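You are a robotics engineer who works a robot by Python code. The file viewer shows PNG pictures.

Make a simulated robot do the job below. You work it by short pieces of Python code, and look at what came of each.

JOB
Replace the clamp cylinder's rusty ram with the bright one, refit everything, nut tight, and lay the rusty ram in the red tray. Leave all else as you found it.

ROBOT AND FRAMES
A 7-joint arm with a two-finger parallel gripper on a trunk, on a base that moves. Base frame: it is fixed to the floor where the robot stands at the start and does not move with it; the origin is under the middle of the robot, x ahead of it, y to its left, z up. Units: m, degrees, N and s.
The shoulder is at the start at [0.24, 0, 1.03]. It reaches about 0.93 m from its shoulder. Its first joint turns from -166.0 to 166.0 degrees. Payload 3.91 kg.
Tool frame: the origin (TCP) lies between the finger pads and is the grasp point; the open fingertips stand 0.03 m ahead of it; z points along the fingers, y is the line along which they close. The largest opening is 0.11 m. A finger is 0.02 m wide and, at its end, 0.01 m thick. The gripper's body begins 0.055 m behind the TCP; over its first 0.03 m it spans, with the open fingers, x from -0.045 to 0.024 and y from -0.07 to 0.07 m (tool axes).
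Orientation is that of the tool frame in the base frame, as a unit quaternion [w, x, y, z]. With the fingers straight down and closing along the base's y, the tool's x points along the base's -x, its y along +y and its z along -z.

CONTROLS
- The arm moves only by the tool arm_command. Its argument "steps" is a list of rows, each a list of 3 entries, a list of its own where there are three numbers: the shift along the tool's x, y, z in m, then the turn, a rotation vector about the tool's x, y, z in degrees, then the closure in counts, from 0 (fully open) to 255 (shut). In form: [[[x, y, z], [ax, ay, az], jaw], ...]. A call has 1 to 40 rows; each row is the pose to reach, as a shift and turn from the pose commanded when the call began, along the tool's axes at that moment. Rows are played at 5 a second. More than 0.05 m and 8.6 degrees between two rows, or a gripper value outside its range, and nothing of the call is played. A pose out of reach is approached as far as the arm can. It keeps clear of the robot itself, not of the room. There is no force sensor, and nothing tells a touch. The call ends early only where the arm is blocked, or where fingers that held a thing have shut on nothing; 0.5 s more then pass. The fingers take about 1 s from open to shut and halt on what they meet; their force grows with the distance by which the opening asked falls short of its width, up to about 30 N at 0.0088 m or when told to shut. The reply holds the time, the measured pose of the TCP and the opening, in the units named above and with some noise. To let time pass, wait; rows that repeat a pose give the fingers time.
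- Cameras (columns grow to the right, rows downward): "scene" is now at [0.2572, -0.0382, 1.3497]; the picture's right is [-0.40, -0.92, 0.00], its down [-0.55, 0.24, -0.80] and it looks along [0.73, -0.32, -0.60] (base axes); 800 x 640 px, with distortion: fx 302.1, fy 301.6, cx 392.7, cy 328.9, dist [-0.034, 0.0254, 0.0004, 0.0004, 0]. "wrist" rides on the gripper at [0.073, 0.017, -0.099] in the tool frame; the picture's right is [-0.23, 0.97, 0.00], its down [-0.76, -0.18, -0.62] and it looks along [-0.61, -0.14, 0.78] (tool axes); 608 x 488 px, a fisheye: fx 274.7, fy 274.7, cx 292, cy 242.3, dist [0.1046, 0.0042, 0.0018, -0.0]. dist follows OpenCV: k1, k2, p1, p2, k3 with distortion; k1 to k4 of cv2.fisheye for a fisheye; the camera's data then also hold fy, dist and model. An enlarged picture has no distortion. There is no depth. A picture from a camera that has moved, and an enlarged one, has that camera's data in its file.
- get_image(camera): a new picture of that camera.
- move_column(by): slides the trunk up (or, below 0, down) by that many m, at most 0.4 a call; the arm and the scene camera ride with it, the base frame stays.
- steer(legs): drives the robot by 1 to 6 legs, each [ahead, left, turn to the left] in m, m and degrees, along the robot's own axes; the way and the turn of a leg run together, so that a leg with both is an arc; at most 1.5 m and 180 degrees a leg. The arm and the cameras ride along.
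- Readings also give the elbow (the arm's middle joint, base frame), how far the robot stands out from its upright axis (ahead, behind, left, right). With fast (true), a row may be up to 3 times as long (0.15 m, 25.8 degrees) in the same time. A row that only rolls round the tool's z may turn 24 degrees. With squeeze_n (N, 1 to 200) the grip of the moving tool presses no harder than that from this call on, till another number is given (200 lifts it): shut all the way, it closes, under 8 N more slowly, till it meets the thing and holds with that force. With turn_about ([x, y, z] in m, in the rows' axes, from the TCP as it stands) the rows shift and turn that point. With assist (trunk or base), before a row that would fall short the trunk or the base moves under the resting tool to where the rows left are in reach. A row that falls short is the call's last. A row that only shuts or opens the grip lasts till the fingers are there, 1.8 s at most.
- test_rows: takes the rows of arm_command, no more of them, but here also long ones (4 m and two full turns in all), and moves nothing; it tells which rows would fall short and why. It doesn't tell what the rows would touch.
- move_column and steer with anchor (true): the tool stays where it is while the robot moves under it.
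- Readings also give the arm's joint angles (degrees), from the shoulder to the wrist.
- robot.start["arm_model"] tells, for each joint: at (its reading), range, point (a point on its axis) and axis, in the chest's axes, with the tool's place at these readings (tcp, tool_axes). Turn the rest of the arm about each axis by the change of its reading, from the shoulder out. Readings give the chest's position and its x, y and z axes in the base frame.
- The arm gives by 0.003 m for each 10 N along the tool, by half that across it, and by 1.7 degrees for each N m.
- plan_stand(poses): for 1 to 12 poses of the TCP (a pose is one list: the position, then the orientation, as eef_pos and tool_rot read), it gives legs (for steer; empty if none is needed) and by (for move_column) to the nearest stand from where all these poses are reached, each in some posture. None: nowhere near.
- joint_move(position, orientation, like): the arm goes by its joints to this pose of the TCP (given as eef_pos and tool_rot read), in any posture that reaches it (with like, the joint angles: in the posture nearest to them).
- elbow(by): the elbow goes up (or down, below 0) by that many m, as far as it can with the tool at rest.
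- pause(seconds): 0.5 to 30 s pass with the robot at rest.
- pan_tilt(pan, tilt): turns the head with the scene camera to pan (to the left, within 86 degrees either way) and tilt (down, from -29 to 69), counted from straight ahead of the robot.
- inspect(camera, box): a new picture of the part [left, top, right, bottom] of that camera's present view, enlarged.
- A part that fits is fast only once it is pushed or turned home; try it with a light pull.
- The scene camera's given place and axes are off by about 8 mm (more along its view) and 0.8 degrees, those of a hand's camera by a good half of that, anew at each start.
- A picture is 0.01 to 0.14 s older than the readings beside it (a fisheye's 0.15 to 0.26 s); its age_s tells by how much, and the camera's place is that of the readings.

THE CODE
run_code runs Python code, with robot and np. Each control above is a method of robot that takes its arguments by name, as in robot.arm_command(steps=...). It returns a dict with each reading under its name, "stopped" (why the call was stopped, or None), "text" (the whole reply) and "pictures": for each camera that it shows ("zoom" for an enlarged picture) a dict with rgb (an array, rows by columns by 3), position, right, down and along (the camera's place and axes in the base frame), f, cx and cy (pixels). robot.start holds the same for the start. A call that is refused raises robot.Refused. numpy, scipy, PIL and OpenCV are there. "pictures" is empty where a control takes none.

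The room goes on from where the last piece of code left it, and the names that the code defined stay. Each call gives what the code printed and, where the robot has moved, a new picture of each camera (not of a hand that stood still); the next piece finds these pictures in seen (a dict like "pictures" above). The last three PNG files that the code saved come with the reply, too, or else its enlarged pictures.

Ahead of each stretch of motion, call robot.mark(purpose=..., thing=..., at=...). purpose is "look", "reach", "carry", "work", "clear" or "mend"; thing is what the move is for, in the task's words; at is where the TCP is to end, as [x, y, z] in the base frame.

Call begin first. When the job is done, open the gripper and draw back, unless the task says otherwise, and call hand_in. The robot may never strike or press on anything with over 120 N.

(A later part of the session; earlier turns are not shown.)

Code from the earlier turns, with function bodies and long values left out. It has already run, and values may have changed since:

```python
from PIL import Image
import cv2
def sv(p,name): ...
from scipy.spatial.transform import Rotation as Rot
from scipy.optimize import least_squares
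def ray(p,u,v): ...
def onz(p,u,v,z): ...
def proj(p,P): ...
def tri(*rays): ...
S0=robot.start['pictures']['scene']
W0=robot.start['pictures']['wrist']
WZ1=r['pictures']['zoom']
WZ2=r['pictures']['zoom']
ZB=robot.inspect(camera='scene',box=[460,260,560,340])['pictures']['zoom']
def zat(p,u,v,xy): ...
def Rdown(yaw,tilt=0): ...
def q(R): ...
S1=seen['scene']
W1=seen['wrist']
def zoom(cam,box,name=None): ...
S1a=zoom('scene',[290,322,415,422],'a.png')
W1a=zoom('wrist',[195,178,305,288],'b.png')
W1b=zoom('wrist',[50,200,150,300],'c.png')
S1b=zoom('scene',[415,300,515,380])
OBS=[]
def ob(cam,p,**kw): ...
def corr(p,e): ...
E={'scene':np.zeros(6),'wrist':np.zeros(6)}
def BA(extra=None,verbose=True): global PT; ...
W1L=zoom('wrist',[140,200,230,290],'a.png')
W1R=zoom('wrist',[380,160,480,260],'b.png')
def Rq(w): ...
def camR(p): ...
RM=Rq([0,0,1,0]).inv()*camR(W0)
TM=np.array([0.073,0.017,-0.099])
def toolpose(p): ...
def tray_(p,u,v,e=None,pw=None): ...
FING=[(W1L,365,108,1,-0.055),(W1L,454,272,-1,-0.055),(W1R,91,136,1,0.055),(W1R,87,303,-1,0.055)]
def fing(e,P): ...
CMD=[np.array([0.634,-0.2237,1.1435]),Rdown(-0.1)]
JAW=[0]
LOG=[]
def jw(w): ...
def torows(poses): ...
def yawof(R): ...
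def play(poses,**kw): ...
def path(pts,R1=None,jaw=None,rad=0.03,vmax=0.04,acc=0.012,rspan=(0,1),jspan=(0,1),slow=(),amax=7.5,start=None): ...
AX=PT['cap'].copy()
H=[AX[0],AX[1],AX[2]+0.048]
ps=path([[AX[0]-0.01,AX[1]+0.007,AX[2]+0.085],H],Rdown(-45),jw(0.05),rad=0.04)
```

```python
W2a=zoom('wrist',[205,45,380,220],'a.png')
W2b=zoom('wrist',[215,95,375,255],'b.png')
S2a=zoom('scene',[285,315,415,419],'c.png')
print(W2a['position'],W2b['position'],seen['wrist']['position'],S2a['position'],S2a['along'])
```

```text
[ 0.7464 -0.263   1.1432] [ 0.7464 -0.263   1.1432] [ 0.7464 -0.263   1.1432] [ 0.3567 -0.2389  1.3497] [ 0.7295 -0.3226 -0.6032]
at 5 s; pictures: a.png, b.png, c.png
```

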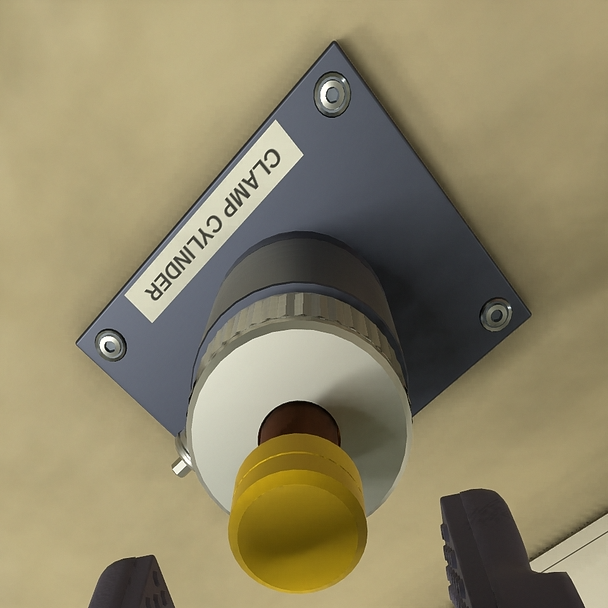

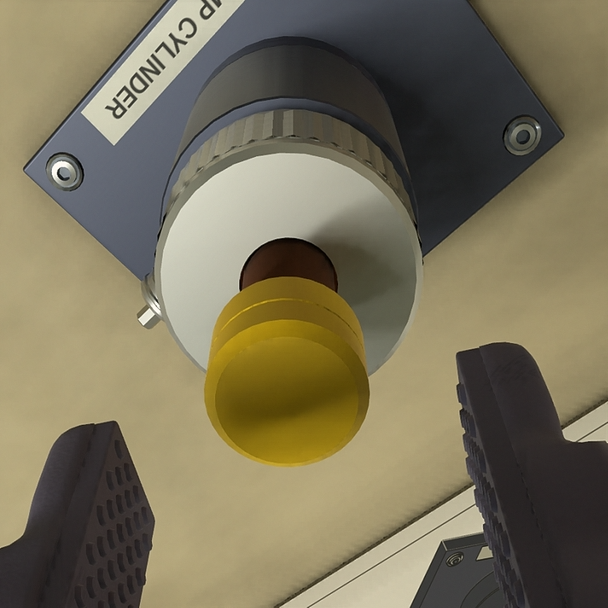

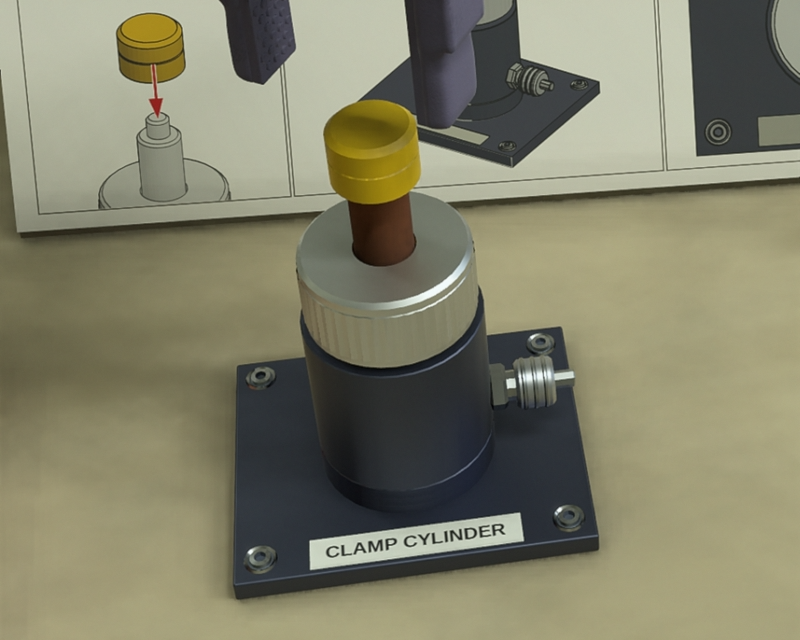

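```python
ob('wrist',W2a,sFL=(332,95),sFR=(109.5,346.5),sBL=(497,315.5),pFL=(335,42),pFR=(75,345),pBL=(532,316),cap=(298,535))
ob('scene',S2a,sBL=(260.5,375.5),sFL=(260,557),sFR=(569,515),sBR=(541,341),pFL=(234.5,585),pFR=(599.5,535.5),pBL=(237,365.5),pBR=(562,326.5),cap=(370,126))
BA(fing)
def circ(c,r,n=120,R=None):
    a=np.linspace(0,2*np.pi,n,endpoint=False);X=np.stack([r*np.cos(a),r*np.sin(a),0*a],1)
    return np.array(c)+(X if R is None else R.apply(X))
def over(p,cam,circs,name,s=1.5):
    im=cv2.resize(p['rgb'],None,fx=s,fy=s,interpolation=cv2.INTER_CUBIC)
    for c in circs:
        for u,v in proj(corr(p,E[cam]),circ(c[0],c[1],60,*c[2:])):
            cv2.circle(im,(int(round((u+.5)*s-.5)),int(round((v+.5)*s-.5))),1,(0,255,255),-1)
    Image.fromarray(im).save(name)
def fitc(views,c0,r0,fix={}):
    """views: (cam,pic,[(u,v)..]); a level circle"""
    keys=[k for k in 'xyzr' if k not in fix];x0=dict(zip('xyzr',list(c0)+[r0]));x0.update(fix)
    def res(x):
        d=dict(x0);d.update(zip(keys,x));R=[]
        for cam,p,uv in views:
            pc=corr(p,E[cam])
            for u,v in uv:
                X=onz(pc,u,v,d['z']);R.append(np.hypot(X[0]-d['x'],X[1]-d['y'])-d['r'])
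        return np.array(R)*1000
    s=least_squares(res,[x0[k] for k in keys],x_scale=.001,loss='soft_l1',f_scale=.2);x0.update(zip(keys,s.x))
    return np.array([x0[k] for k in 'xyzr']),float(np.sqrt((s.fun**2).mean()).round(3))
AX=PT['cap'].copy()
print('cap bottom',fitc([('scene',S2a,[(329,178),(345,197),(372,203.5),(400,197),(419,176)]),('wrist',W2b,[(222,310),(250,285),(287,276.5),(325,286),(352,311)])],AX-[0,0,.02],.013))
print('cap rim',fitc([('scene',S2a,[(323,130),(371,99),(417,124)]),('wrist',W2b,[(204.5,390),(287,466.5),(369,390),(230,446),(345,446),(287,319)])],AX,.013))
print('nut top',fitc([('scene',S2a,[(301,250),(388,302),(471,240),(330,289),(450,280)]),('wrist',W2b,[(160.5,277),(287,153),(416,277),(196,188),(380,188),(190,356),(390,352)])],AX-[0,0,.047],.025))
print('nut hole',fitc([('scene',S2a,[(352,247),(385,265),(416,243)]),('wrist',W2b,[(239,283),(288,237),(338,283),(254,250),(323,250)])],AX-[0,0,.047],.01))
print('nut bottom',fitc([('scene',S2a,[(306,325),(330,354),(388,367),(440,352),(475,320)])],AX-[0,0,.07],.027,dict(x=AX[0],y=AX[1])))
Sc=corr(S2a,E['scene'])
print('plate bottom',zat(Sc,236,599,PT['pFL']),zat(Sc,598.5,549,PT['pFR']))
Sb=corr(S1b,E['scene'])
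f=dict(x=PT['ram'][0],y=PT['ram'][1])
print('piston bottom',fitc([('scene',S1b,[(345,486),(365,505),(398,511),(430,504),(449,486)])],[0,0,.845],.018,f))
print('piston top',fitc([('scene',S1b,[(346,440),(360,463),(400,477),(440,465),(457,444),(360,412),(447,425)])],[0,0,.86],.018,f))
print('shoulder',fitc([('scene',S1b,[(416,180),(452,202),(489,186),(430,196),(475,199)])],[0,0,.956],.009,f))
```

```text
scene [-0.0038  0.0035 -0.0061 -0.0126  0.0037 -0.0052] [0.0013 0.0018 0.0012 0.0021 0.0019 0.0015]
wrist [-0.0034 -0.0049 -0.0003 -0.0008  0.0047 -0.0124] [0.0006 0.001  0.0012 0.0015 0.0017 0.0015]
cBL [ 0.9568 -0.2211  0.8491] [0.0068 0.0023 0.0053]
cBR [ 0.8282 -0.6223  0.8523] [0.0013 0.0014 0.0023]
cap [ 0.7822 -0.3283  0.9991] [0.0005 0.0004 0.0016]
pBL [ 0.8453 -0.2835  0.8534] [0.0006 0.0005 0.0016]
pBR [ 0.8163 -0.3998  0.8534] [0.0005 0.0004 0.0016]
pFL [ 0.7493 -0.2594  0.8534] [0.0005 0.0004 0.0016]
pFR [ 0.7201 -0.3758  0.8535] [0.0005 0.0004 0.0016]
ram [ 0.765  -0.606   0.9688] [0.001  0.0013 0.0019]
sBL [ 0.8344 -0.2897  0.856 ] [0.0005 0.0005 0.0017]
sBR [ 0.8097 -0.3892  0.856 ] [0.0005 0.0004 0.0017]
sFL [ 0.7549 -0.2697  0.856 ] [0.0005 0.0004 0.0017]
sFR [ 0.73  -0.369  0.856] [0.0004 0.0004 0.0017]
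rms 0.92742428643453
big wrist ('cBR', 488, 343) [ 0.3954 -2.5261]
big wrist ('sBL', 497, 315.5) [-0.7551 -2.6879]
big wrist ('pBL', 532, 316) [-0.1147 -3.4086]
axis [ 0.7823 -0.3294  0.856 ] [ 0.7827 -0.3296  0.8535]
cap bottom (array([ 0.7821, -0.3286,  0.9799,  0.0136]), 0.219)
cap rim (array([ 0.7821, -0.3284,  0.9984,  0.0139]), 0.136)
nut top (array([ 0.7825, -0.3295,  0.95  ,  0.0266]), 0.429)
nut hole (array([ 0.7822, -0.3288,  0.9508,  0.0102]), 0.047)
nut bottom (array([ 0.7822, -0.3283,  0.9235,  0.0277]), 0.614)
plate bottom (array([ 0.7493, -0.259 ,  0.8462]), np.float64(0.6427147226130742)) (array([ 0.7203, -0.3754,  0.8466]), np.float64(0.6404392754926405))
piston bottom (array([ 0.765 , -0.606 ,  0.8494,  0.0173]), 0.567)
piston top (array([ 0.765 , -0.606 ,  0.8626,  0.0168]), 1.004)
shoulder (array([ 0.765 , -0.606 ,  0.9586,  0.0099]), 0.231)
at 5 s; pictures: none, as the robot has not moved
```

```python
for k in ['sBL','sFL','sFR','sBR']:
    a=[o for o in OBS if o[2]==k and o[1] is S1a][0];b=[o for o in OBS if o[2]==k and o[1] is S2a][0]
    print(k,[( (o[3]-o[1]['cx'])/o[1]['f']*640,(o[4]-o[1]['cy'])/o[1]['f']*640) for o in (a,b)], (onz(a[1],a[3],a[4],.856)-onz(b[1],b[3],b[4],.856))*1000)
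def key(p): return tuple(np.r_[p['position'],p['along']].round(4))
DP={}
def BA(verbose=True,sp=0.0003,sr=0.0012):
    global PT
    names=sorted({o[2] for o in OBS});names=[n for n in names if sum(o[2]==n for o in OBS)>1]
    obs=[o for o in OBS if o[2] in names];ks=sorted({key(o[1]) for o in obs});N=len(names)
    P0=[tri(*[ray(corr(o[1],E[o[0]]),o[3],o[4]) for o in obs if o[2]==n])[0] for n in names]
    pics={}
    for o in obs: pics.setdefault(id(o[1]),[]).append(o)
    obs=[o for l in pics.values() for o in l]
    def res(x):
        e={'scene':x[:6],'wrist':x[6:12]};P=dict(zip(names,x[12:12+3*N].reshape(-1,3)));D=dict(zip(ks,x[12+3*N:].reshape(-1,6)))
        R=[]
        for l in pics.values():
            cam,p=l[0][:2];R+=list((proj(corr(p,e[cam]+D[key(p)]),[P[o[2]] for o in l])-[o[3:] for o in l]).ravel()/0.7)
        R+=list(x[:6]/[.006,.006,.009,.01,.01,.01])+list(x[6:12]/[.003,.003,.005,.006,.006,.006])
        for d in D.values(): R+=list(d/[sp,sp,sp,sr,sr,sr])
        for g in 'sp':
            z=[P[g+k][2] for k in ('FL','FR','BL','BR')];R+=list((z-np.mean(z))/0.0001)
        R+=fing(e,P);R+=[(P['cBR'][2]-P['cBL'][2])/.0005,(P['cBR'][2]-P['pFL'][2]+0.005)/.002]
        return np.array(R)
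    s=least_squares(res,np.r_[E['scene'],E['wrist'],np.ravel(P0),np.zeros(6*len(ks))],x_scale=0.001,loss='soft_l1',f_scale=2)
    sd=np.sqrt(np.diag(np.linalg.inv(s.jac.T@s.jac)))
    E['scene']=s.x[:6];E['wrist']=s.x[6:12];PT=dict(zip(names,s.x[12:12+3*N].reshape(-1,3)));DP.update(zip(ks,s.x[12+3*N:].reshape(-1,6)))
    if verbose:
        print('scene',E['scene'],sd[:6]);print('wrist',E['wrist'],sd[6:12])
        for i,n in enumerate(names): print(n,PT[n],sd[12+3*i:15+3*i])
        for k in ks: print(np.array(k[:3]),(DP[k]*1000).round(2))
        rr=res(s.x)[:2*len(obs)].reshape(-1,2)*.7;print('rms',np.sqrt((rr**2).mean()))
        for o,x in zip(obs,rr):
            if np.abs(x).max()>2: print('big',o[0],o[2:],x)
        print('axis',np.mean([PT['s'+k] for k in ('FL','FR','BL','BR')],0),np.mean([PT['p'+k] for k in ('FL','FR','BL','BR')],0))
FING+=[(W2b,117,420,1,-0.025),(W2b,156,520,-1,-0.025),(W2b,455.5,352,1,0.025)]
def fing(e,P):
    X=[]
    for p,u,v,sx,y in FING:
        o,d=tray_(p,u,v,e['wrist']);x=o+d*(y-o[1])/d[1];X.append(x)
    X=np.array(X);a=np.mean(X[:4,0]*[1,-1,1,-1]);z=X[:4,2].mean();R=[(z-.03)/.002]
    for p,u,v,sx,y in FING:
        t,Rr=toolpose(p);R+=list((proj(corr(p,e['wrist']),t+Rr.apply([sx*a,y,z]))[0]-[u,v])/(p['f']*0.0015))
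    return R
BA()
for p,u,v,sx,y in FING:
    o,d=tray_(p,u,v,E['wrist']);print(o+d*(y-o[1])/d[1],o+d*(.029-o[2])/d[2])
```

```text
sBL [(-139.01010732520578, 100.3980410544962), (-139.51208934186275, 100.65271603599697)] [ 0.0627 -0.0016  0.    ]
sFL [(-139.17682609148693, 163.41773470876316), (-139.68556868697823, 163.62571831291336)] [-0.0514  0.0621 -0.    ]
sFR [(-31.976659372720633, 149.07992080858602), (-32.475333405616404, 149.05345332321372)] [-0.2979  0.1253 -0.    ]
sBR [(-41.81306658330727, 88.39428988225487), (-42.19017673208285, 88.68264122302939)] [0.1877 0.036  0.    ]
scene [-0.0079  0.0044 -0.0079 -0.0096  0.0091 -0.0023] [0.0012 0.0019 0.0015 0.0021 0.0024 0.0019]
wrist [-0.0011 -0.0031  0.0018 -0.0001  0.0037 -0.0109] [0.0003 0.0012 0.0015 0.0019 0.0019 0.0017]
cBL [ 0.9607 -0.221   0.8479] [0.0023 0.0009 0.0025]
cBR [ 0.8332 -0.6278  0.8479] [0.0015 0.0019 0.0024]
cap [ 0.7852 -0.3284  0.9984] [0.0005 0.0005 0.002 ]
pBL [ 0.8492 -0.2839  0.8517] [0.0009 0.0007 0.0021]
pBR [ 0.8197 -0.4011  0.8517] [0.0009 0.0009 0.0021]
pFL [ 0.7526 -0.2591  0.8517] [0.0007 0.0006 0.0021]
pFR [ 0.7229 -0.3761  0.8518] [0.0007 0.0007 0.0021]
ram [ 0.7688 -0.6104  0.9659] [0.0012 0.0017 0.0022]
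sBL [ 0.8383 -0.2901  0.8541] [0.0009 0.0007 0.0021]
sBR [ 0.8132 -0.3904  0.8542] [0.0009 0.0008 0.0021]
sFL [ 0.7583 -0.2697  0.8541] [0.0007 0.0006 0.002 ]
sFR [ 0.733  -0.3694  0.8542] [0.0007 0.0007 0.0021]
[ 0.2572 -0.0382  1.3497] [-0.13  0.08  0.07 -0.86 -1.83  0.43]
[ 0.3566 -0.2383  1.3497] [ 0.08 -0.01 -0.04  0.37  0.87 -0.04]
[ 0.3567 -0.2389  1.3497] [ 0.03 -0.06 -0.04  0.32  0.79 -0.42]
[ 0.4621 -0.0056  1.2409] [ 0.04  0.05 -0.04 -0.1  -0.29 -0.69]
[ 0.5616 -0.2064  1.2405] [-0.58  0.03  0.11 -1.54 -2.08  3.45]
[ 0.7464 -0.263   1.1432] [ 0.2  -0.27 -0.22  2.87  1.74 -1.15]
rms 0.46285696623243333
axis [ 0.7857 -0.3299  0.8542] [ 0.7861 -0.3301  0.8517]
[ 0.0096 -0.055   0.0287] [ 0.0094 -0.0552  0.029 ]
[-0.0096 -0.055   0.0289] [-0.0097 -0.0551  0.029 ]
[0.0095 0.055  0.0289] [0.0094 0.055  0.029 ]
[-0.0099  0.055   0.0287] [-0.0101  0.0551  0.029 ]
[ 0.01   -0.025   0.0282] [ 0.0096 -0.0253  0.029 ]
[-0.009  -0.025   0.0285] [-0.0093 -0.0252  0.029 ]
[0.0123 0.025  0.0241] [0.0098 0.0254 0.029 ]
at 5 s; pictures: none, as the robot has not moved
```

```python
from scipy.ndimage import map_coordinates, gaussian_filter
def edges(p,cam,c,r,arc=(0,360),n=90,win=5,thr=2.0,R=None,pc=None):
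    """edge points near a projected circle; arc in degrees, 0 = toward the camera"""
    pc=pc or corr(p,E[cam]);im=gaussian_filter(p['rgb'].astype(float),(1,1,0))
    c=np.array(c);dv=pc['position']-c
    if R is not None: dv=R.inv().apply(dv)
    a0=np.arctan2(dv[1],dv[0]);arcs=arc if np.ndim(arc)==2 else [arc]
    a=a0+np.radians(np.concatenate([np.linspace(x,y,max(3,int(n*(y-x)/360)),endpoint=False) for x,y in arcs]))
    U=np.stack([np.cos(a),np.sin(a),0*a],1);T=np.stack([-np.sin(a),np.cos(a),0*a],1)
    if R is not None: U=R.apply(U);T=R.apply(T)
    A=proj(pc,c+r*U);B=proj(pc,c+r*U+1e-4*T)-A;B/=np.linalg.norm(B,axis=1)[:,None];Nn=np.stack([B[:,1],-B[:,0]],1)
    ts=np.arange(-win-1,win+1.01,.25);out=[]
    for x,nn in zip(A,Nn):
        Q=x+ts[:,None]*nn
        if Q.min()<1 or Q[:,0].max()>im.shape[1]-2 or Q[:,1].max()>im.shape[0]-2: continue
        pr=np.stack([map_coordinates(im[...,k],[Q[:,1],Q[:,0]],order=1) for k in range(3)],1)
        g=np.linalg.norm(pr[6:]-pr[:-6],axis=1)/1.5;i=g.argmax()
        if g[i]>thr and 0<i<len(g)-1: out.append(tuple(x+ts[i+3]*nn))
    return out
def auto(views,c,r,fix={},wins=(7,4,3),show=None):
    for w in wins:
        V=[(cam,p,edges(p,cam,c,r,arc,win=w)) for cam,p,arc in views]
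        x,rms=fitc(V,c,r,fix);c=x[:3];r=x[3]
    return x,rms,[len(v[2]) for v in V]
t,R=toolpose(W2b);print('tool',t)
Wc=corr(W2b,E['wrist'])
c1=auto([('wrist',W2b,(95,265))],onz(Wc,287,392,.9975),.014,dict(z=.9975));print('cap rim',c1)
c2=auto([('wrist',W2b,(-55,55))],onz(Wc,287,351,.979),.014,dict(z=.979));print('cap bot',c2)
c3=auto([('wrist',W2b,(-125,125))],onz(Wc,288,283,.95),.0265,dict(z=.95));print('nut top',c3)
c4=auto([('wrist',W2b,(-85,85))],onz(Wc,288,284,.95),.0102,dict(z=.95));print('nut hole',c4)
over(W2b,'wrist',[(c[0][:3],c[0][3]) for c in (c1,c2,c3,c4)],'a.png')
for k,(u,v) in dict(sFR=(109.5,346.5),sBL=(497,315.5)).items(): print(onz(corr(W2a,E['wrist']),u,v,.8542),PT[k])
Sc=corr(S2a,E['scene'])
d1=auto([('scene',S2a,(95,265))],onz(Sc,370,128,.9975),.014,dict(z=.9975));print('cap rim',d1)
d2=auto([('scene',S2a,(-80,80))],onz(Sc,374,174,.979),.014,dict(z=.979));print('cap bot',d2)
d3=auto([('scene',S2a,(-150,150))],onz(Sc,386,244,.95),.0265,dict(z=.95));print('nut top',d3)
d4=auto([('scene',S2a,(-85,85))],onz(Sc,384,244,.95),.0102,dict(z=.95));print('nut hole',d4)
over(S2a,'scene',[(c[0][:3],c[0][3]) for c in (d1,d2,d3,d4)],'b.png')
```

```text
tool [ 0.7856 -0.3271  1.0444]
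cap rim (array([ 0.7853, -0.3298,  0.9975,  0.0139]), 0.024, [42])
cap bot (array([ 0.7855, -0.3302,  0.979 ,  0.014 ]), 0.034, [27])
nut top (array([ 0.7854, -0.3301,  0.95  ,  0.0263]), 0.038, [60])
nut hole (array([ 0.7854, -0.3301,  0.95  ,  0.0102]), 0.023, [42])
[ 0.733  -0.3704  0.8542] [ 0.733  -0.3694  0.8542]
[ 0.8388 -0.2915  0.8542] [ 0.8383 -0.2901  0.8541]
cap rim (array([ 0.7851, -0.3281,  0.9975,  0.0139]), 0.338, [41])
cap bot (array([ 0.7851, -0.3279,  0.979 ,  0.0139]), 0.173, [40])
nut top (array([ 0.7848, -0.328 ,  0.95  ,  0.0266]), 0.296, [70])
nut hole (array([ 0.7847, -0.3281,  0.95  ,  0.0103]), 0.046, [42])
at 5 s; pictures: a.png, b.png
```

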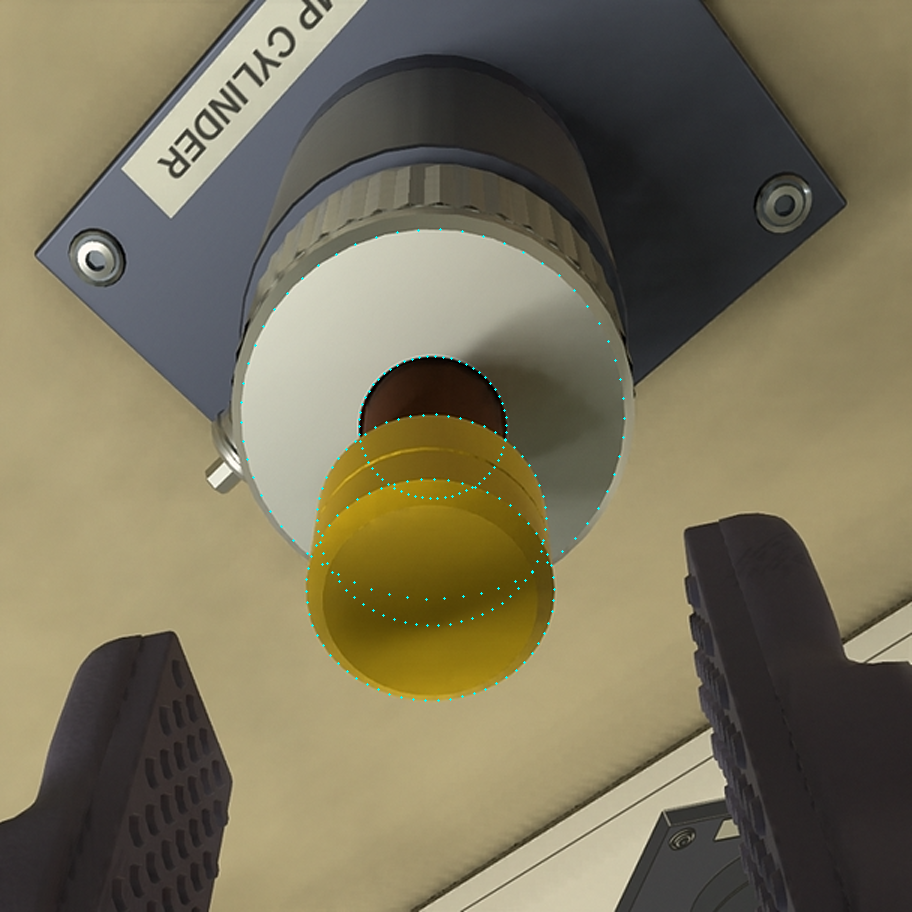

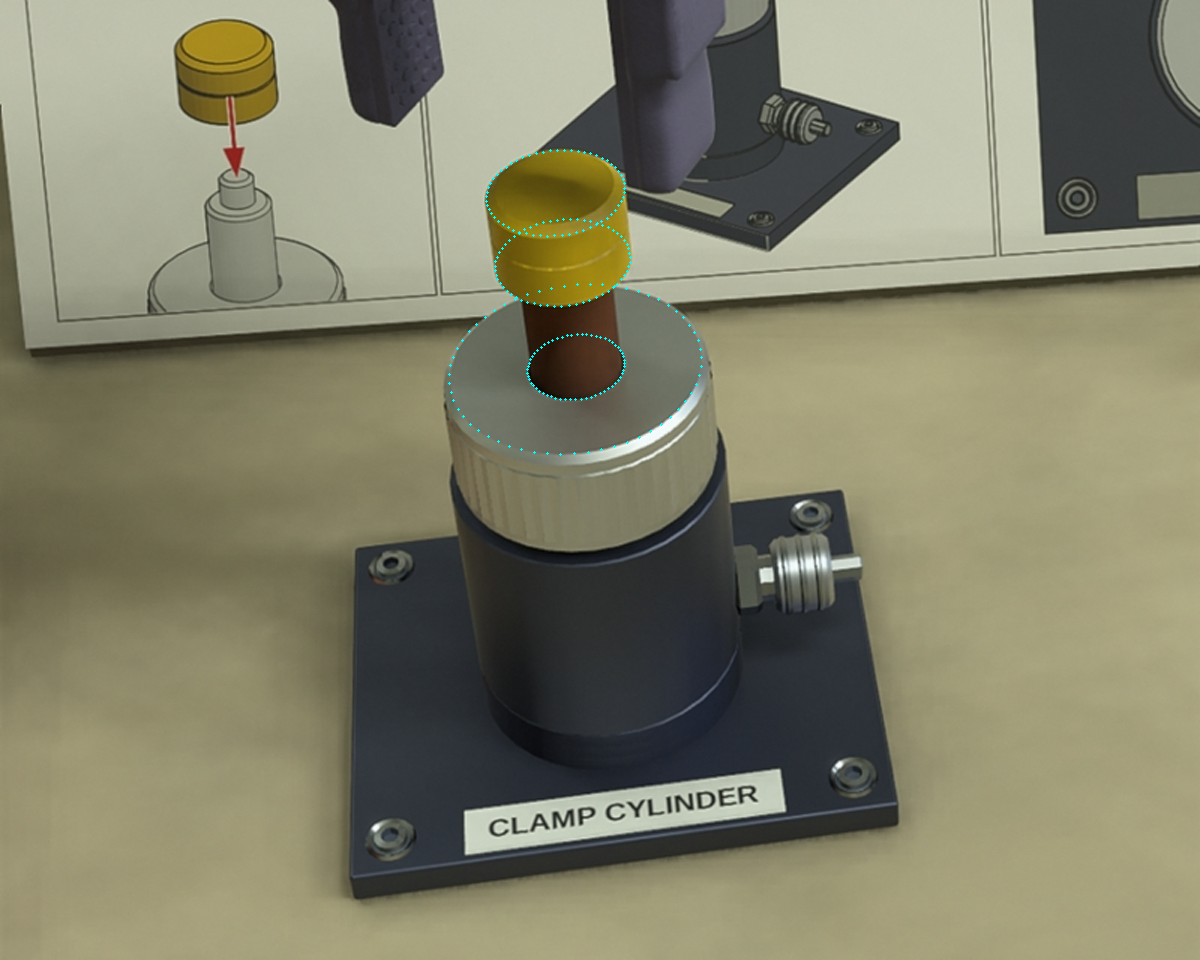

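```python
AXC=np.array([CMD[0][0]-0.0002,CMD[0][1]-0.0028])   # the cylinder's axis in commanded coordinates
def at(xy,z): return [float(xy[0]),float(xy[1]),float(z)]
ZCAP=1.0142
robot.mark(purpose='reach',thing='yellow cap',at=at(AXC,ZCAP))
ps=path([at(AXC,1.03),at(AXC,ZCAP)],rad=0.01,vmax=0.015,acc=0.006)
ps+=[(ps[-1][0],ps[-1][1],255)]
r=play(ps)
W3=zoom('wrist',[205,130,385,310],'a.png')
W3a=zoom('wrist',[195,40,395,240],'b.png')
S3=zoom('scene',[295,305,405,393],'c.png')
```

```text
stopped None t 6.7 w 0.027 rows 6 joints [-38.1, 103.6, 72.3, 103.8, 72.1, 103.1, 155.1] chest [0.2396, -0.2005, 1.0312]
 cmd [ 0.7849 -0.3285  1.0142] eef-cmd [-0.5876 -1.644  -0.6   ] cam-cmd [ 0.41  0.21 -1.67] rot eef [-0.15 -0.06 -0.18] rot cam [-0.2   0.14 -0.23]
at 7 s; pictures: scene, wrist, a.png, b.png, c.png
```

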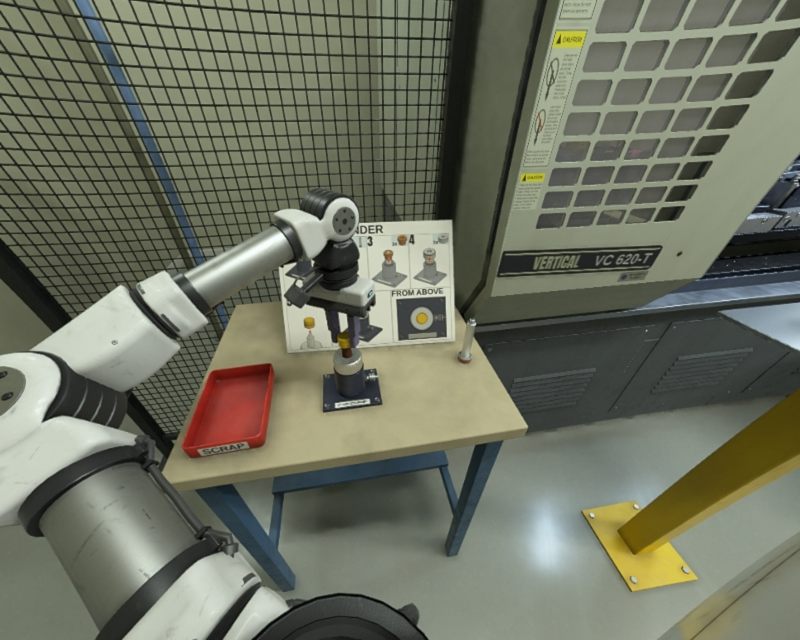

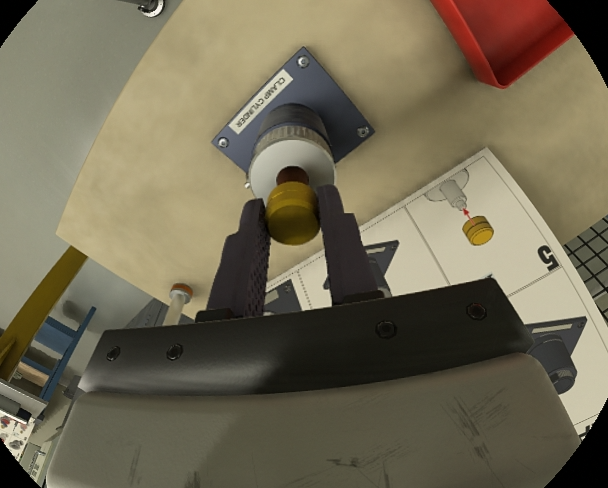

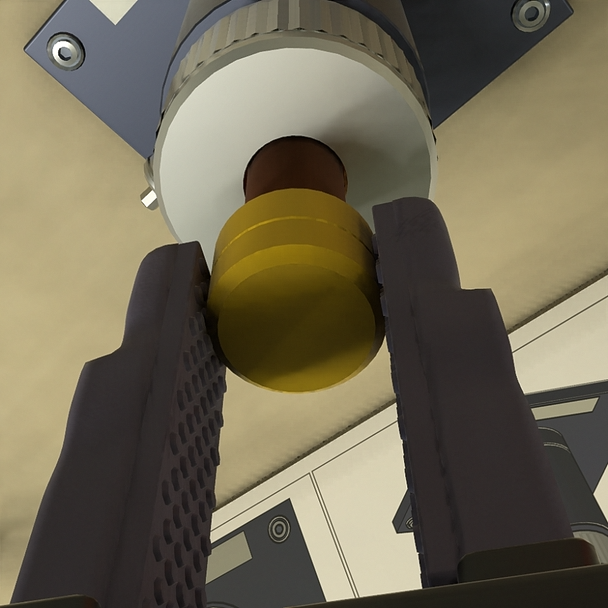

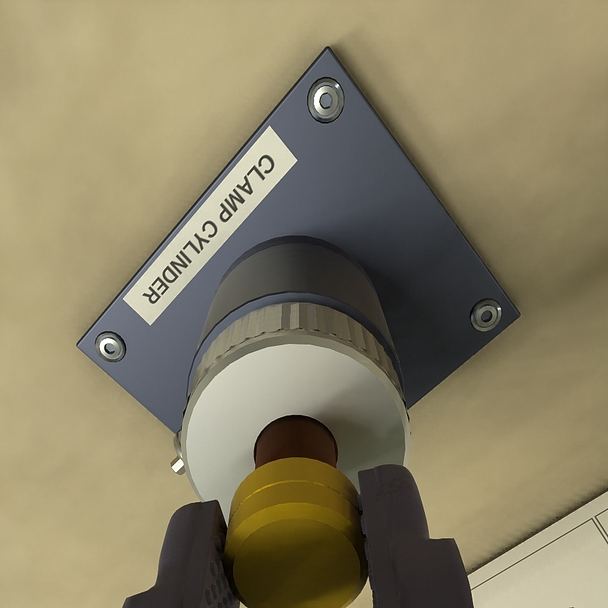

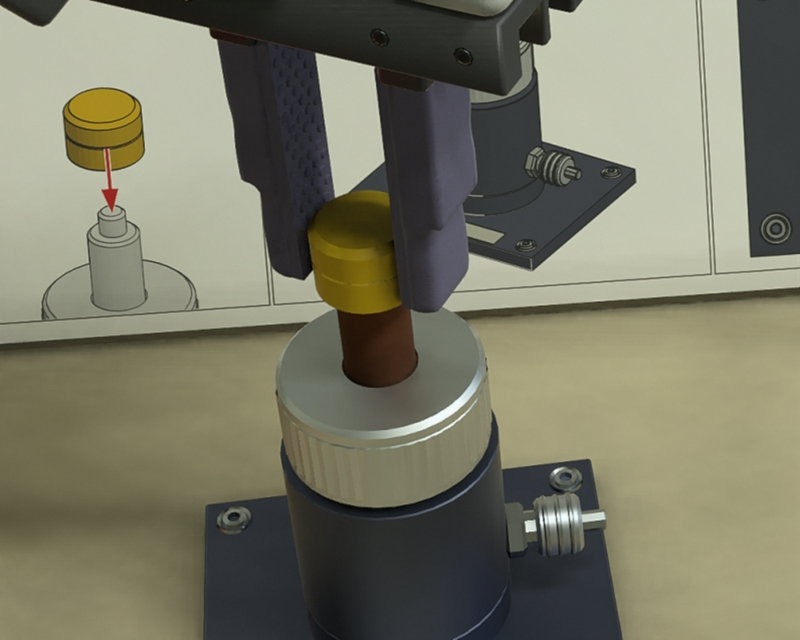

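```python
def ascmd(p,pose=None):
    t,R=pose or CMD;n=dict(p);n['position']=t+R.apply(TM);n['right'],n['down'],n['along']=(R*RM).as_matrix().T;n['tcp']=np.array(t).copy();n['R']=R;return n
def rel(p,c):
    x=c[0];return (p['R'].inv().apply(x[:3]-p['tcp'])*1000).round(2),x.round(5),c[1:]
W3c=ascmd(W3);W2c=ascmd(W2b,LOG[0]['cmd'])
for p in (W2c,W3c):
    print('cap rim',rel(p,auto([('wrist',p,(120,240))],at(AXC,.999),.014,dict(r=.014),wins=(12,6,3))))
    print('cap bot',rel(p,auto([('wrist',p,(-55,55))],at(AXC,.981),.014,dict(r=.014),wins=(12,6,3))))
    print('nut top',rel(p,auto([('wrist',p,(-95,95))],at(AXC,.952),.0263,dict(r=.0263),wins=(8,4,3))))
    print('nut hole',rel(p,auto([('wrist',p,(-85,85))],at(AXC,.952),.0102,dict(z=.952),wins=(12,6,3))))
robot.mark(purpose='work',thing='yellow cap',at=at(AXC,ZCAP+0.022))
r=play(path([at(AXC,ZCAP+0.022)],vmax=0.005,acc=0.004))
W4=ascmd(zoom('wrist',[205,130,385,310],'a.png'))
S4=zoom('scene',[295,305,405,393],'c.png')
```

```text
cap rim (array([-2.07, -2.06, 47.89]), array([ 0.7851, -0.3286,  0.9987,  0.014 ]), (0.024, [30]))
cap bot (array([-2.55, -2.16, 66.59]), array([ 0.7854, -0.329 ,  0.98  ,  0.014 ]), (0.032, [27]))
nut top (array([-1.72, -1.94, 93.94]), array([ 0.7849, -0.3282,  0.9526,  0.0263]), (0.037, [44]))
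nut hole (array([-1.97, -1.99, 94.55]), array([ 0.7851, -0.3285,  0.952 ,  0.0102]), (0.026, [42]))
cap rim (array([ 3.63,  0.59, 10.57]), array([ 0.7827, -0.3255,  1.0036,  0.014 ]), (0.156, [30]))
cap bot (array([-0.24, -0.19, 32.75]), array([ 0.7849, -0.3288,  0.9815,  0.014 ]), (0.028, [26]))
nut top (array([ 0.63, -0.19, 60.86]), array([ 0.7843, -0.3281,  0.9533,  0.0263]), (0.04, [47]))
nut hole (array([ 0.01, -0.33, 62.2 ]), array([ 0.7846, -0.3287,  0.952 ,  0.0103]), (0.017, [42]))
stopped None t 8.2 w 0.0269 rows 6 joints [-37.5, 105.2, 70.7, 101.5, 70.5, 104.9, 155.7] chest [0.2396, -0.2005, 1.0312]
 cmd [ 0.7849 -0.3285  1.0362] eef-cmd [ 1.1124 -1.944  -0.1   ] cam-cmd [ 2.29 -1.08 -1.9 ] rot eef [-0.11  0.04 -0.18] rot cam [-0.35 -0.01 -0.13]
at 8 s; pictures: scene, wrist, a.png, c.png
```

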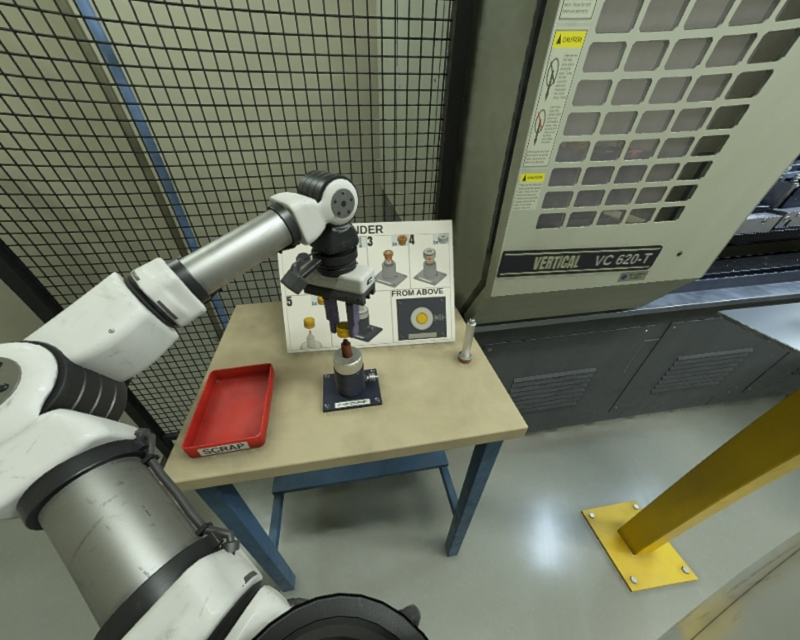

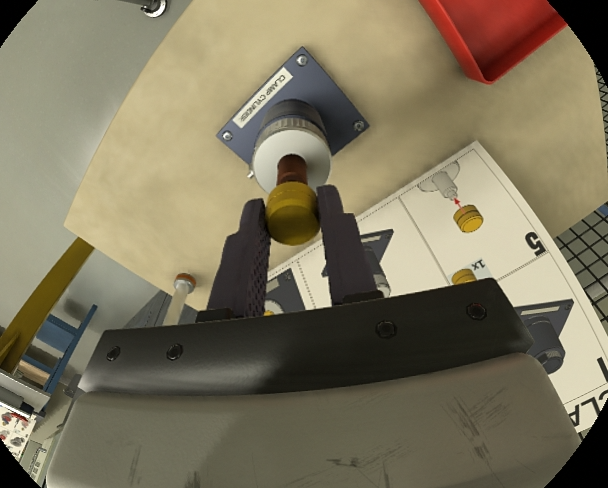

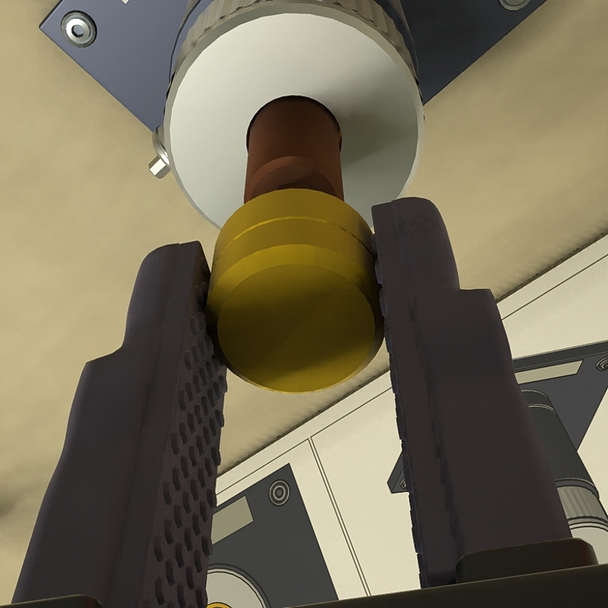

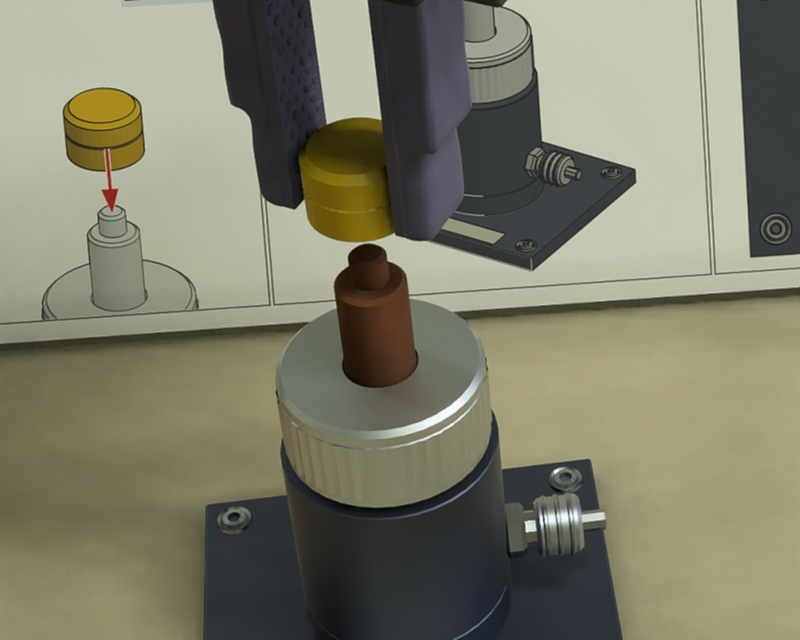

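```python
W4a=ascmd(zoom('wrist',[205,40,385,220],'a.png'))
W4r=ascmd(zoom('wrist',[140,255,220,335],'b.png'))
# re-anchor my commanded coordinates on the readings
dR=Rot.from_rotvec([-0.12,0,-0.18],degrees=True);c0=np.array(at(AXC,1.02));dp=np.array([0,-0.0013,-0.0006])
def rean(t,R): return c0+dp+dR.apply(np.array(t)-c0),dR*R
for L in LOG: L['cmd']=rean(*L['cmd'])
CMD[:]=rean(*CMD);AXC=AXC+dp[:2];ZCAP+=dp[2]
P1=rean([0.634,-0.2237,1.1435],Rdown(-0.1));print(P1[0],(P1[1]*Rdown(0).inv()).as_rotvec(degrees=True))
Rs=camR(S0)*camR(S1).inv();P0=(S0['position']+Rs.apply(P1[0]-S1['position']),Rs*P1[1]);print(P0[0],(P0[1]*Rdown(0).inv()).as_rotvec(degrees=True))
def setpose(p,pose): p.update(ascmd(p,pose))
for p in (WZ1,WZ2): setpose(p,P0)
for p in (W1a,W1b,W1L,W1R): setpose(p,P1)
for p in (W2a,W2b): setpose(p,LOG[0]['cmd'])
for p in (W3,W3a): setpose(p,LOG[1]['cmd'])
for p in (W4,W4a,W4r): setpose(p,LOG[2]['cmd'])
ob('wrist',W3a,sFL=(326,100.5),sFR=(109.5,347.5),sBL=(486.5,316),pFL=(328,47),pFR=(76,346),pBL=(521,316))
```

```text
[ 0.6343 -0.2243  1.1427] [-0.12   -0.0001 -0.28  ]
[ 0.5349 -0.0232  1.1427] [-0.1016 -0.0008 -0.0935]
at 8 s; pictures: a.png, b.png
```

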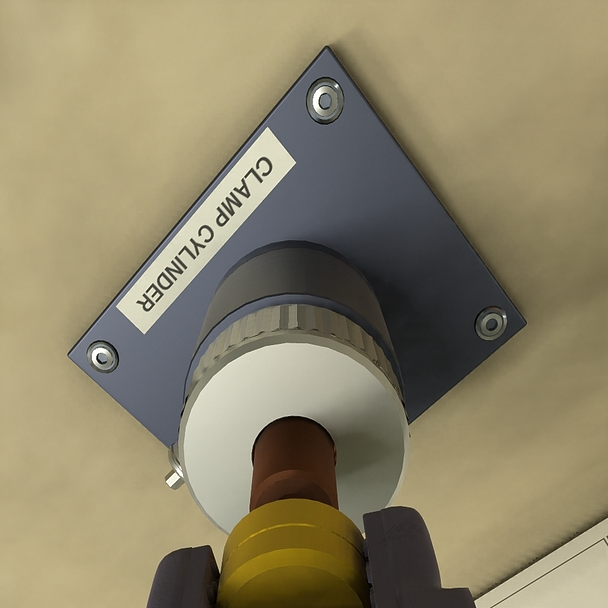

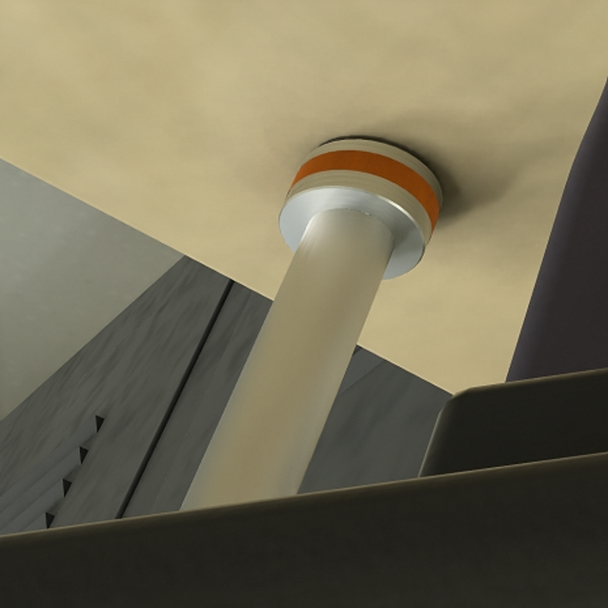

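```python
ob('wrist',W4a,sFL=(325,101.5),sFR=(102,357),sBL=(491.5,324.5),pFL=(327.5,46),pFR=(67,355),pBL=(527,324.5))
ob('wrist',W4r,pist=(351,233));ob('scene',S1b,pist=(401.5,441));ob('scene',ZB,pist=(357,433));ob('wrist',W1b,pist=(414,243))
OBS[:]=[o for o in OBS if not (o[1] is WZ1 and o[2]=='ram')]
BA(sp=0.0002,sr=0.0007)
Sc=corr(S2a,E['scene']+DP[key(S2a)])
print('plate bottom',zat(Sc,236,599,PT['pFL']),zat(Sc,598.5,549,PT['pFR']))
for a,b in [('pFL','pFR'),('pFL','pBL'),('sFL','sFR'),('sFL','sBL')]: print(a,b,np.linalg.norm(PT[a]-PT[b]))
for p in (W2b,W3,W4):
    print('cap bot',rel(p,auto([('wrist',p,(-55,55))],at(AXC,.981 if p is not W4 else 1.003),.014,dict(r=.014),wins=(12,6,3))))
    print('nut top',rel(p,auto([('wrist',p,(-95,95))],at(AXC,.952),.0263,dict(z=.9515),wins=(8,4,3))))
    print('nut hole',rel(p,auto([('wrist',p,(-85,85))],at(AXC,.952),.0102,dict(z=.9515),wins=(12,6,3))))
```

```text
scene [-0.0064  0.0041 -0.0075 -0.0078  0.0075 -0.0019] [0.001  0.0018 0.0014 0.0017 0.0017 0.0013]
wrist [-0.0013 -0.0034  0.0017 -0.0027  0.0044 -0.0102] [0.0002 0.0012 0.0015 0.0013 0.0013 0.0014]
cBL [ 0.9575 -0.2211  0.8525] [0.0018 0.0007 0.0023]
cBR [ 0.8309 -0.6253  0.8525] [0.001  0.0012 0.0022]
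cap [ 0.7838 -0.3284  1.001 ] [0.0003 0.0003 0.0019]
pBL [ 0.848  -0.2842  0.8551] [0.0005 0.0003 0.002 ]
pBR [ 0.8184 -0.4008  0.8551] [0.0005 0.0004 0.002 ]
pFL [ 0.7514 -0.2596  0.8551] [0.0004 0.0003 0.002 ]
pFR [ 0.7219 -0.376   0.8552] [0.0003 0.0003 0.002 ]
pist [ 0.7662 -0.609   0.8629] [0.0005 0.0008 0.002 ]
ram [ 0.7668 -0.6082  0.9695] [0.0008 0.0011 0.0021]
sBL [ 0.8373 -0.2904  0.8572] [0.0004 0.0003 0.002 ]
sBR [ 0.8122 -0.3902  0.8573] [0.0005 0.0004 0.002 ]
sFL [ 0.7574 -0.2701  0.8572] [0.0004 0.0003 0.002 ]
sFR [ 0.7321 -0.3694  0.8573] [0.0003 0.0003 0.002 ]
[ 0.2572 -0.0382  1.3497] [-0.08  0.05  0.06 -0.58 -1.15  0.32]
[ 0.3566 -0.2383  1.3497] [ 0.06 -0.01 -0.03  0.29  0.52 -0.16]
[ 0.3567 -0.2389  1.3497] [ 0.02 -0.03 -0.03  0.22  0.46 -0.17]
[ 0.4619 -0.0059  1.2417] [ 0.04  0.02  0.02  0.    0.33 -0.07]
[ 0.5614 -0.2067  1.2416] [-0.47  0.05  0.01 -0.77 -1.32  0.47]
[ 0.7455 -0.2658  1.1125] [ 0.15  0.03  0.03 -0.1   0.22  0.48]
[ 0.7455 -0.2658  1.1345] [ 0.3  -0.09  0.15 -0.24  0.52  0.26]
[ 0.7457 -0.2629  1.1448] [-0.31 -0.14 -0.43  2.52 -0.31 -1.31]
rms 0.5435626229695557
axis [ 0.7847 -0.33    0.8573] [ 0.7849 -0.3301  0.8551]
plate bottom (array([ 0.7514, -0.2592,  0.8481]), np.float64(0.6431654818156213)) (array([ 0.722 , -0.3756,  0.8483]), np.float64(0.6413066522265781))
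pFL pFR 0.12008736585379282
pFL pBL 0.09971141146901744
sFL sFR 0.10241303693108943
sFL sBL 0.08242562096369656
cap bot (array([-2.48, -2.12, 66.21]), array([ 0.7853, -0.3303,  0.9798,  0.014 ]), (0.034, [27]))
nut top (array([-2.08, -1.97, 94.45]), array([ 0.7852, -0.33  ,  0.9515,  0.0264]), (0.034, [44]))
nut hole (array([-2.09, -1.97, 94.45]), array([ 0.7852, -0.33  ,  0.9515,  0.0102]), (0.024, [42]))
cap bot (array([-0.47, -0.25, 33.29]), array([ 0.7851, -0.3303,  0.9803,  0.014 ]), (0.04, [26]))
nut top (array([-0.01, -0.32, 62.1 ]), array([ 0.7847, -0.3301,  0.9515,  0.0265]), (0.04, [47]))
nut hole (array([-0.01, -0.31, 62.1 ]), array([ 0.7847, -0.3301,  0.9515,  0.0103]), (0.019, [42]))
cap bot (array([-0.32, -0.28, 32.99]), array([ 0.7849, -0.3302,  1.0026,  0.014 ]), (0.025, [27]))
nut top (array([-0.48, -0.71, 84.1 ]), array([ 0.7847, -0.3307,  0.9515,  0.0268]), (0.038, [44]))
nut hole (array([-0.52, -0.7 , 84.1 ]), array([ 0.7847, -0.3308,  0.9515,  0.0104]), (0.028, [42]))
at 8 s; pictures: none, as the robot has not moved
```

```python
ZT=0.848
CAPXY=np.array([0.655,-0.53]);NUTXY=np.array([0.73,-0.495]);BUSHXY=np.array([0.668,-0.43])
ZCAPT=ZT+0.033-0.001
robot.mark(purpose='carry',thing='yellow cap',at=at(CAPXY,ZCAPT))
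mid=AXC+(CAPXY-AXC)*0.4
ps=path([at(mid,1.04),at(CAPXY,0.95),at(CAPXY,ZCAPT)],Rdown(-45),rad=0.05,slow=[(-0.008,0,0.005)])
print(robot.test_rows(steps=torows(ps))['text'])
r=play(ps)
def szoom(P,w=100,name='c.png'):
    u,v=proj(corr(seen['scene'],E['scene']),P)[0];return zoom('scene',[u-w/2,v-w*.4,u+w/2,v+w*.4],name)
def wzoom(box=(205,130,385,310),name='a.png'): return ascmd(zoom('wrist',box,name))
W5=wzoom();S5=szoom(at(CAPXY,0.87))
```

```text
every row is in reach
stopped None t 11.1 w 0.0269 rows 13 joints [-10.8, 101.1, 88.9, 112.5, 79.4, 86.7, 123.5] chest [0.2394, -0.2003, 1.0313]
 cmd [ 0.655 -0.53   0.88 ] eef-cmd [-0.3  0.7  2.1] cam-cmd [0.31 1.08 1.66] rot eef [-0.04 -0.11 -0.18] rot cam [-0.09  0.06 -0.17]
at 11 s; pictures: scene, wrist, a.png, c.png
```

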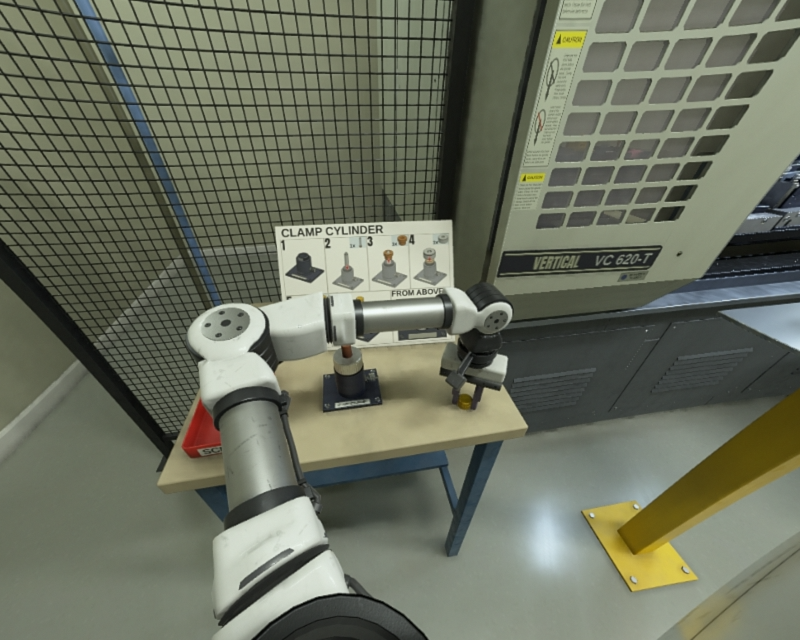

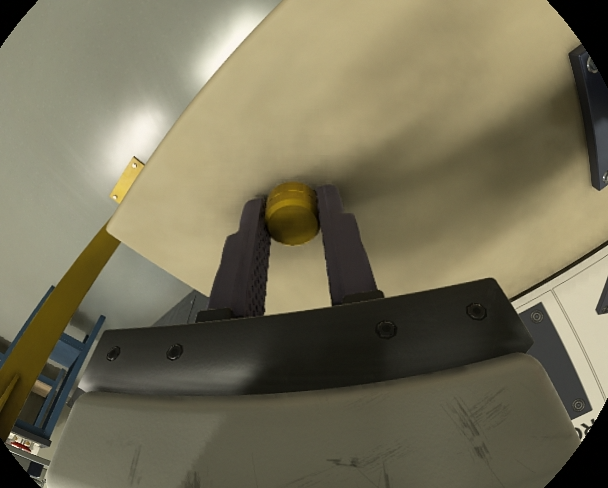

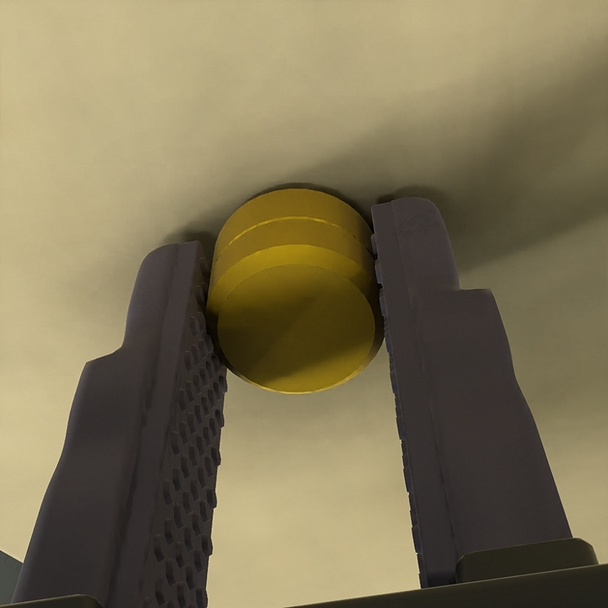

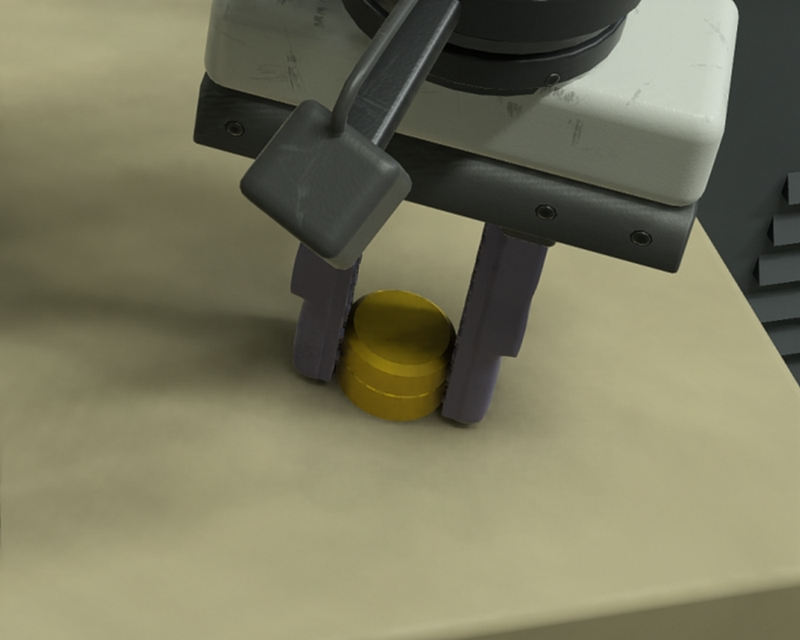

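```python
ZT=0.8495
def grip(j,**kw): return play([(CMD[0].copy(),CMD[1],j)],**kw)
robot.mark(purpose='clear',thing='yellow cap',at=at(CAPXY,ZCAPT))
r=grip(jw(0.045))
W5b=wzoom(name=None)
print('cap on table',rel(W5b,auto([('wrist',W5b,(110,250))],at(CAPXY,ZT+.0175),.014,dict(r=.014),wins=(12,6,3))))
ZNUT=0.958
robot.mark(purpose='reach',thing='nut',at=at(AXC,ZNUT))
mid=AXC+(CAPXY-AXC)*0.5
ps=path([at(CAPXY,0.95),at(mid,1.045),at(AXC,1.05),at(AXC,ZNUT)],Rdown(-45),jw(0.078),rad=[0.04,0.05,0.03],jspan=(0.15,1),slow=[(-0.07,0,0.02)])
print(robot.test_rows(steps=torows(ps))['text'])
r=play(ps)
W6=wzoom((185,110,405,330));S6=szoom(at(AXC,0.945),110)
```

```text
stopped None t 11.8 w 0.0445 rows 1 joints [-10.9, 101.1, 89.1, 112.6, 79.5, 86.6, 123.0] chest [0.2395, -0.2005, 1.0311]
 cmd [ 0.655 -0.53   0.88 ] eef-cmd [ 0.7  0.6 -0.6] cam-cmd [-0.4   0.65 -1.25] rot eef [-0.04 -0.11  0.23] rot cam [-0.16  0.04  0.24]
cap on table (array([ 2.95,  0.41, 10.12]), array([ 0.6532, -0.5276,  0.8699,  0.014 ]), (0.148, [35]))
every row is in reach
stopped None t 15.2 w 0.078 rows 15 joints [-38.8, 99.5, 77.1, 107.5, 76.9, 99.0, 154.1] chest [0.2396, -0.2005, 1.0312]
 cmd [ 0.7849 -0.3298  0.958 ] eef-cmd [ 0.0124 -1.344  -0.5   ] cam-cmd [ 0.27 -0.71 -1.82] rot eef [-0.04 -0.11 -0.03] rot cam [-0.19  0.04 -0.15]
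at 15 s; pictures: scene, wrist, a.png, c.png
```

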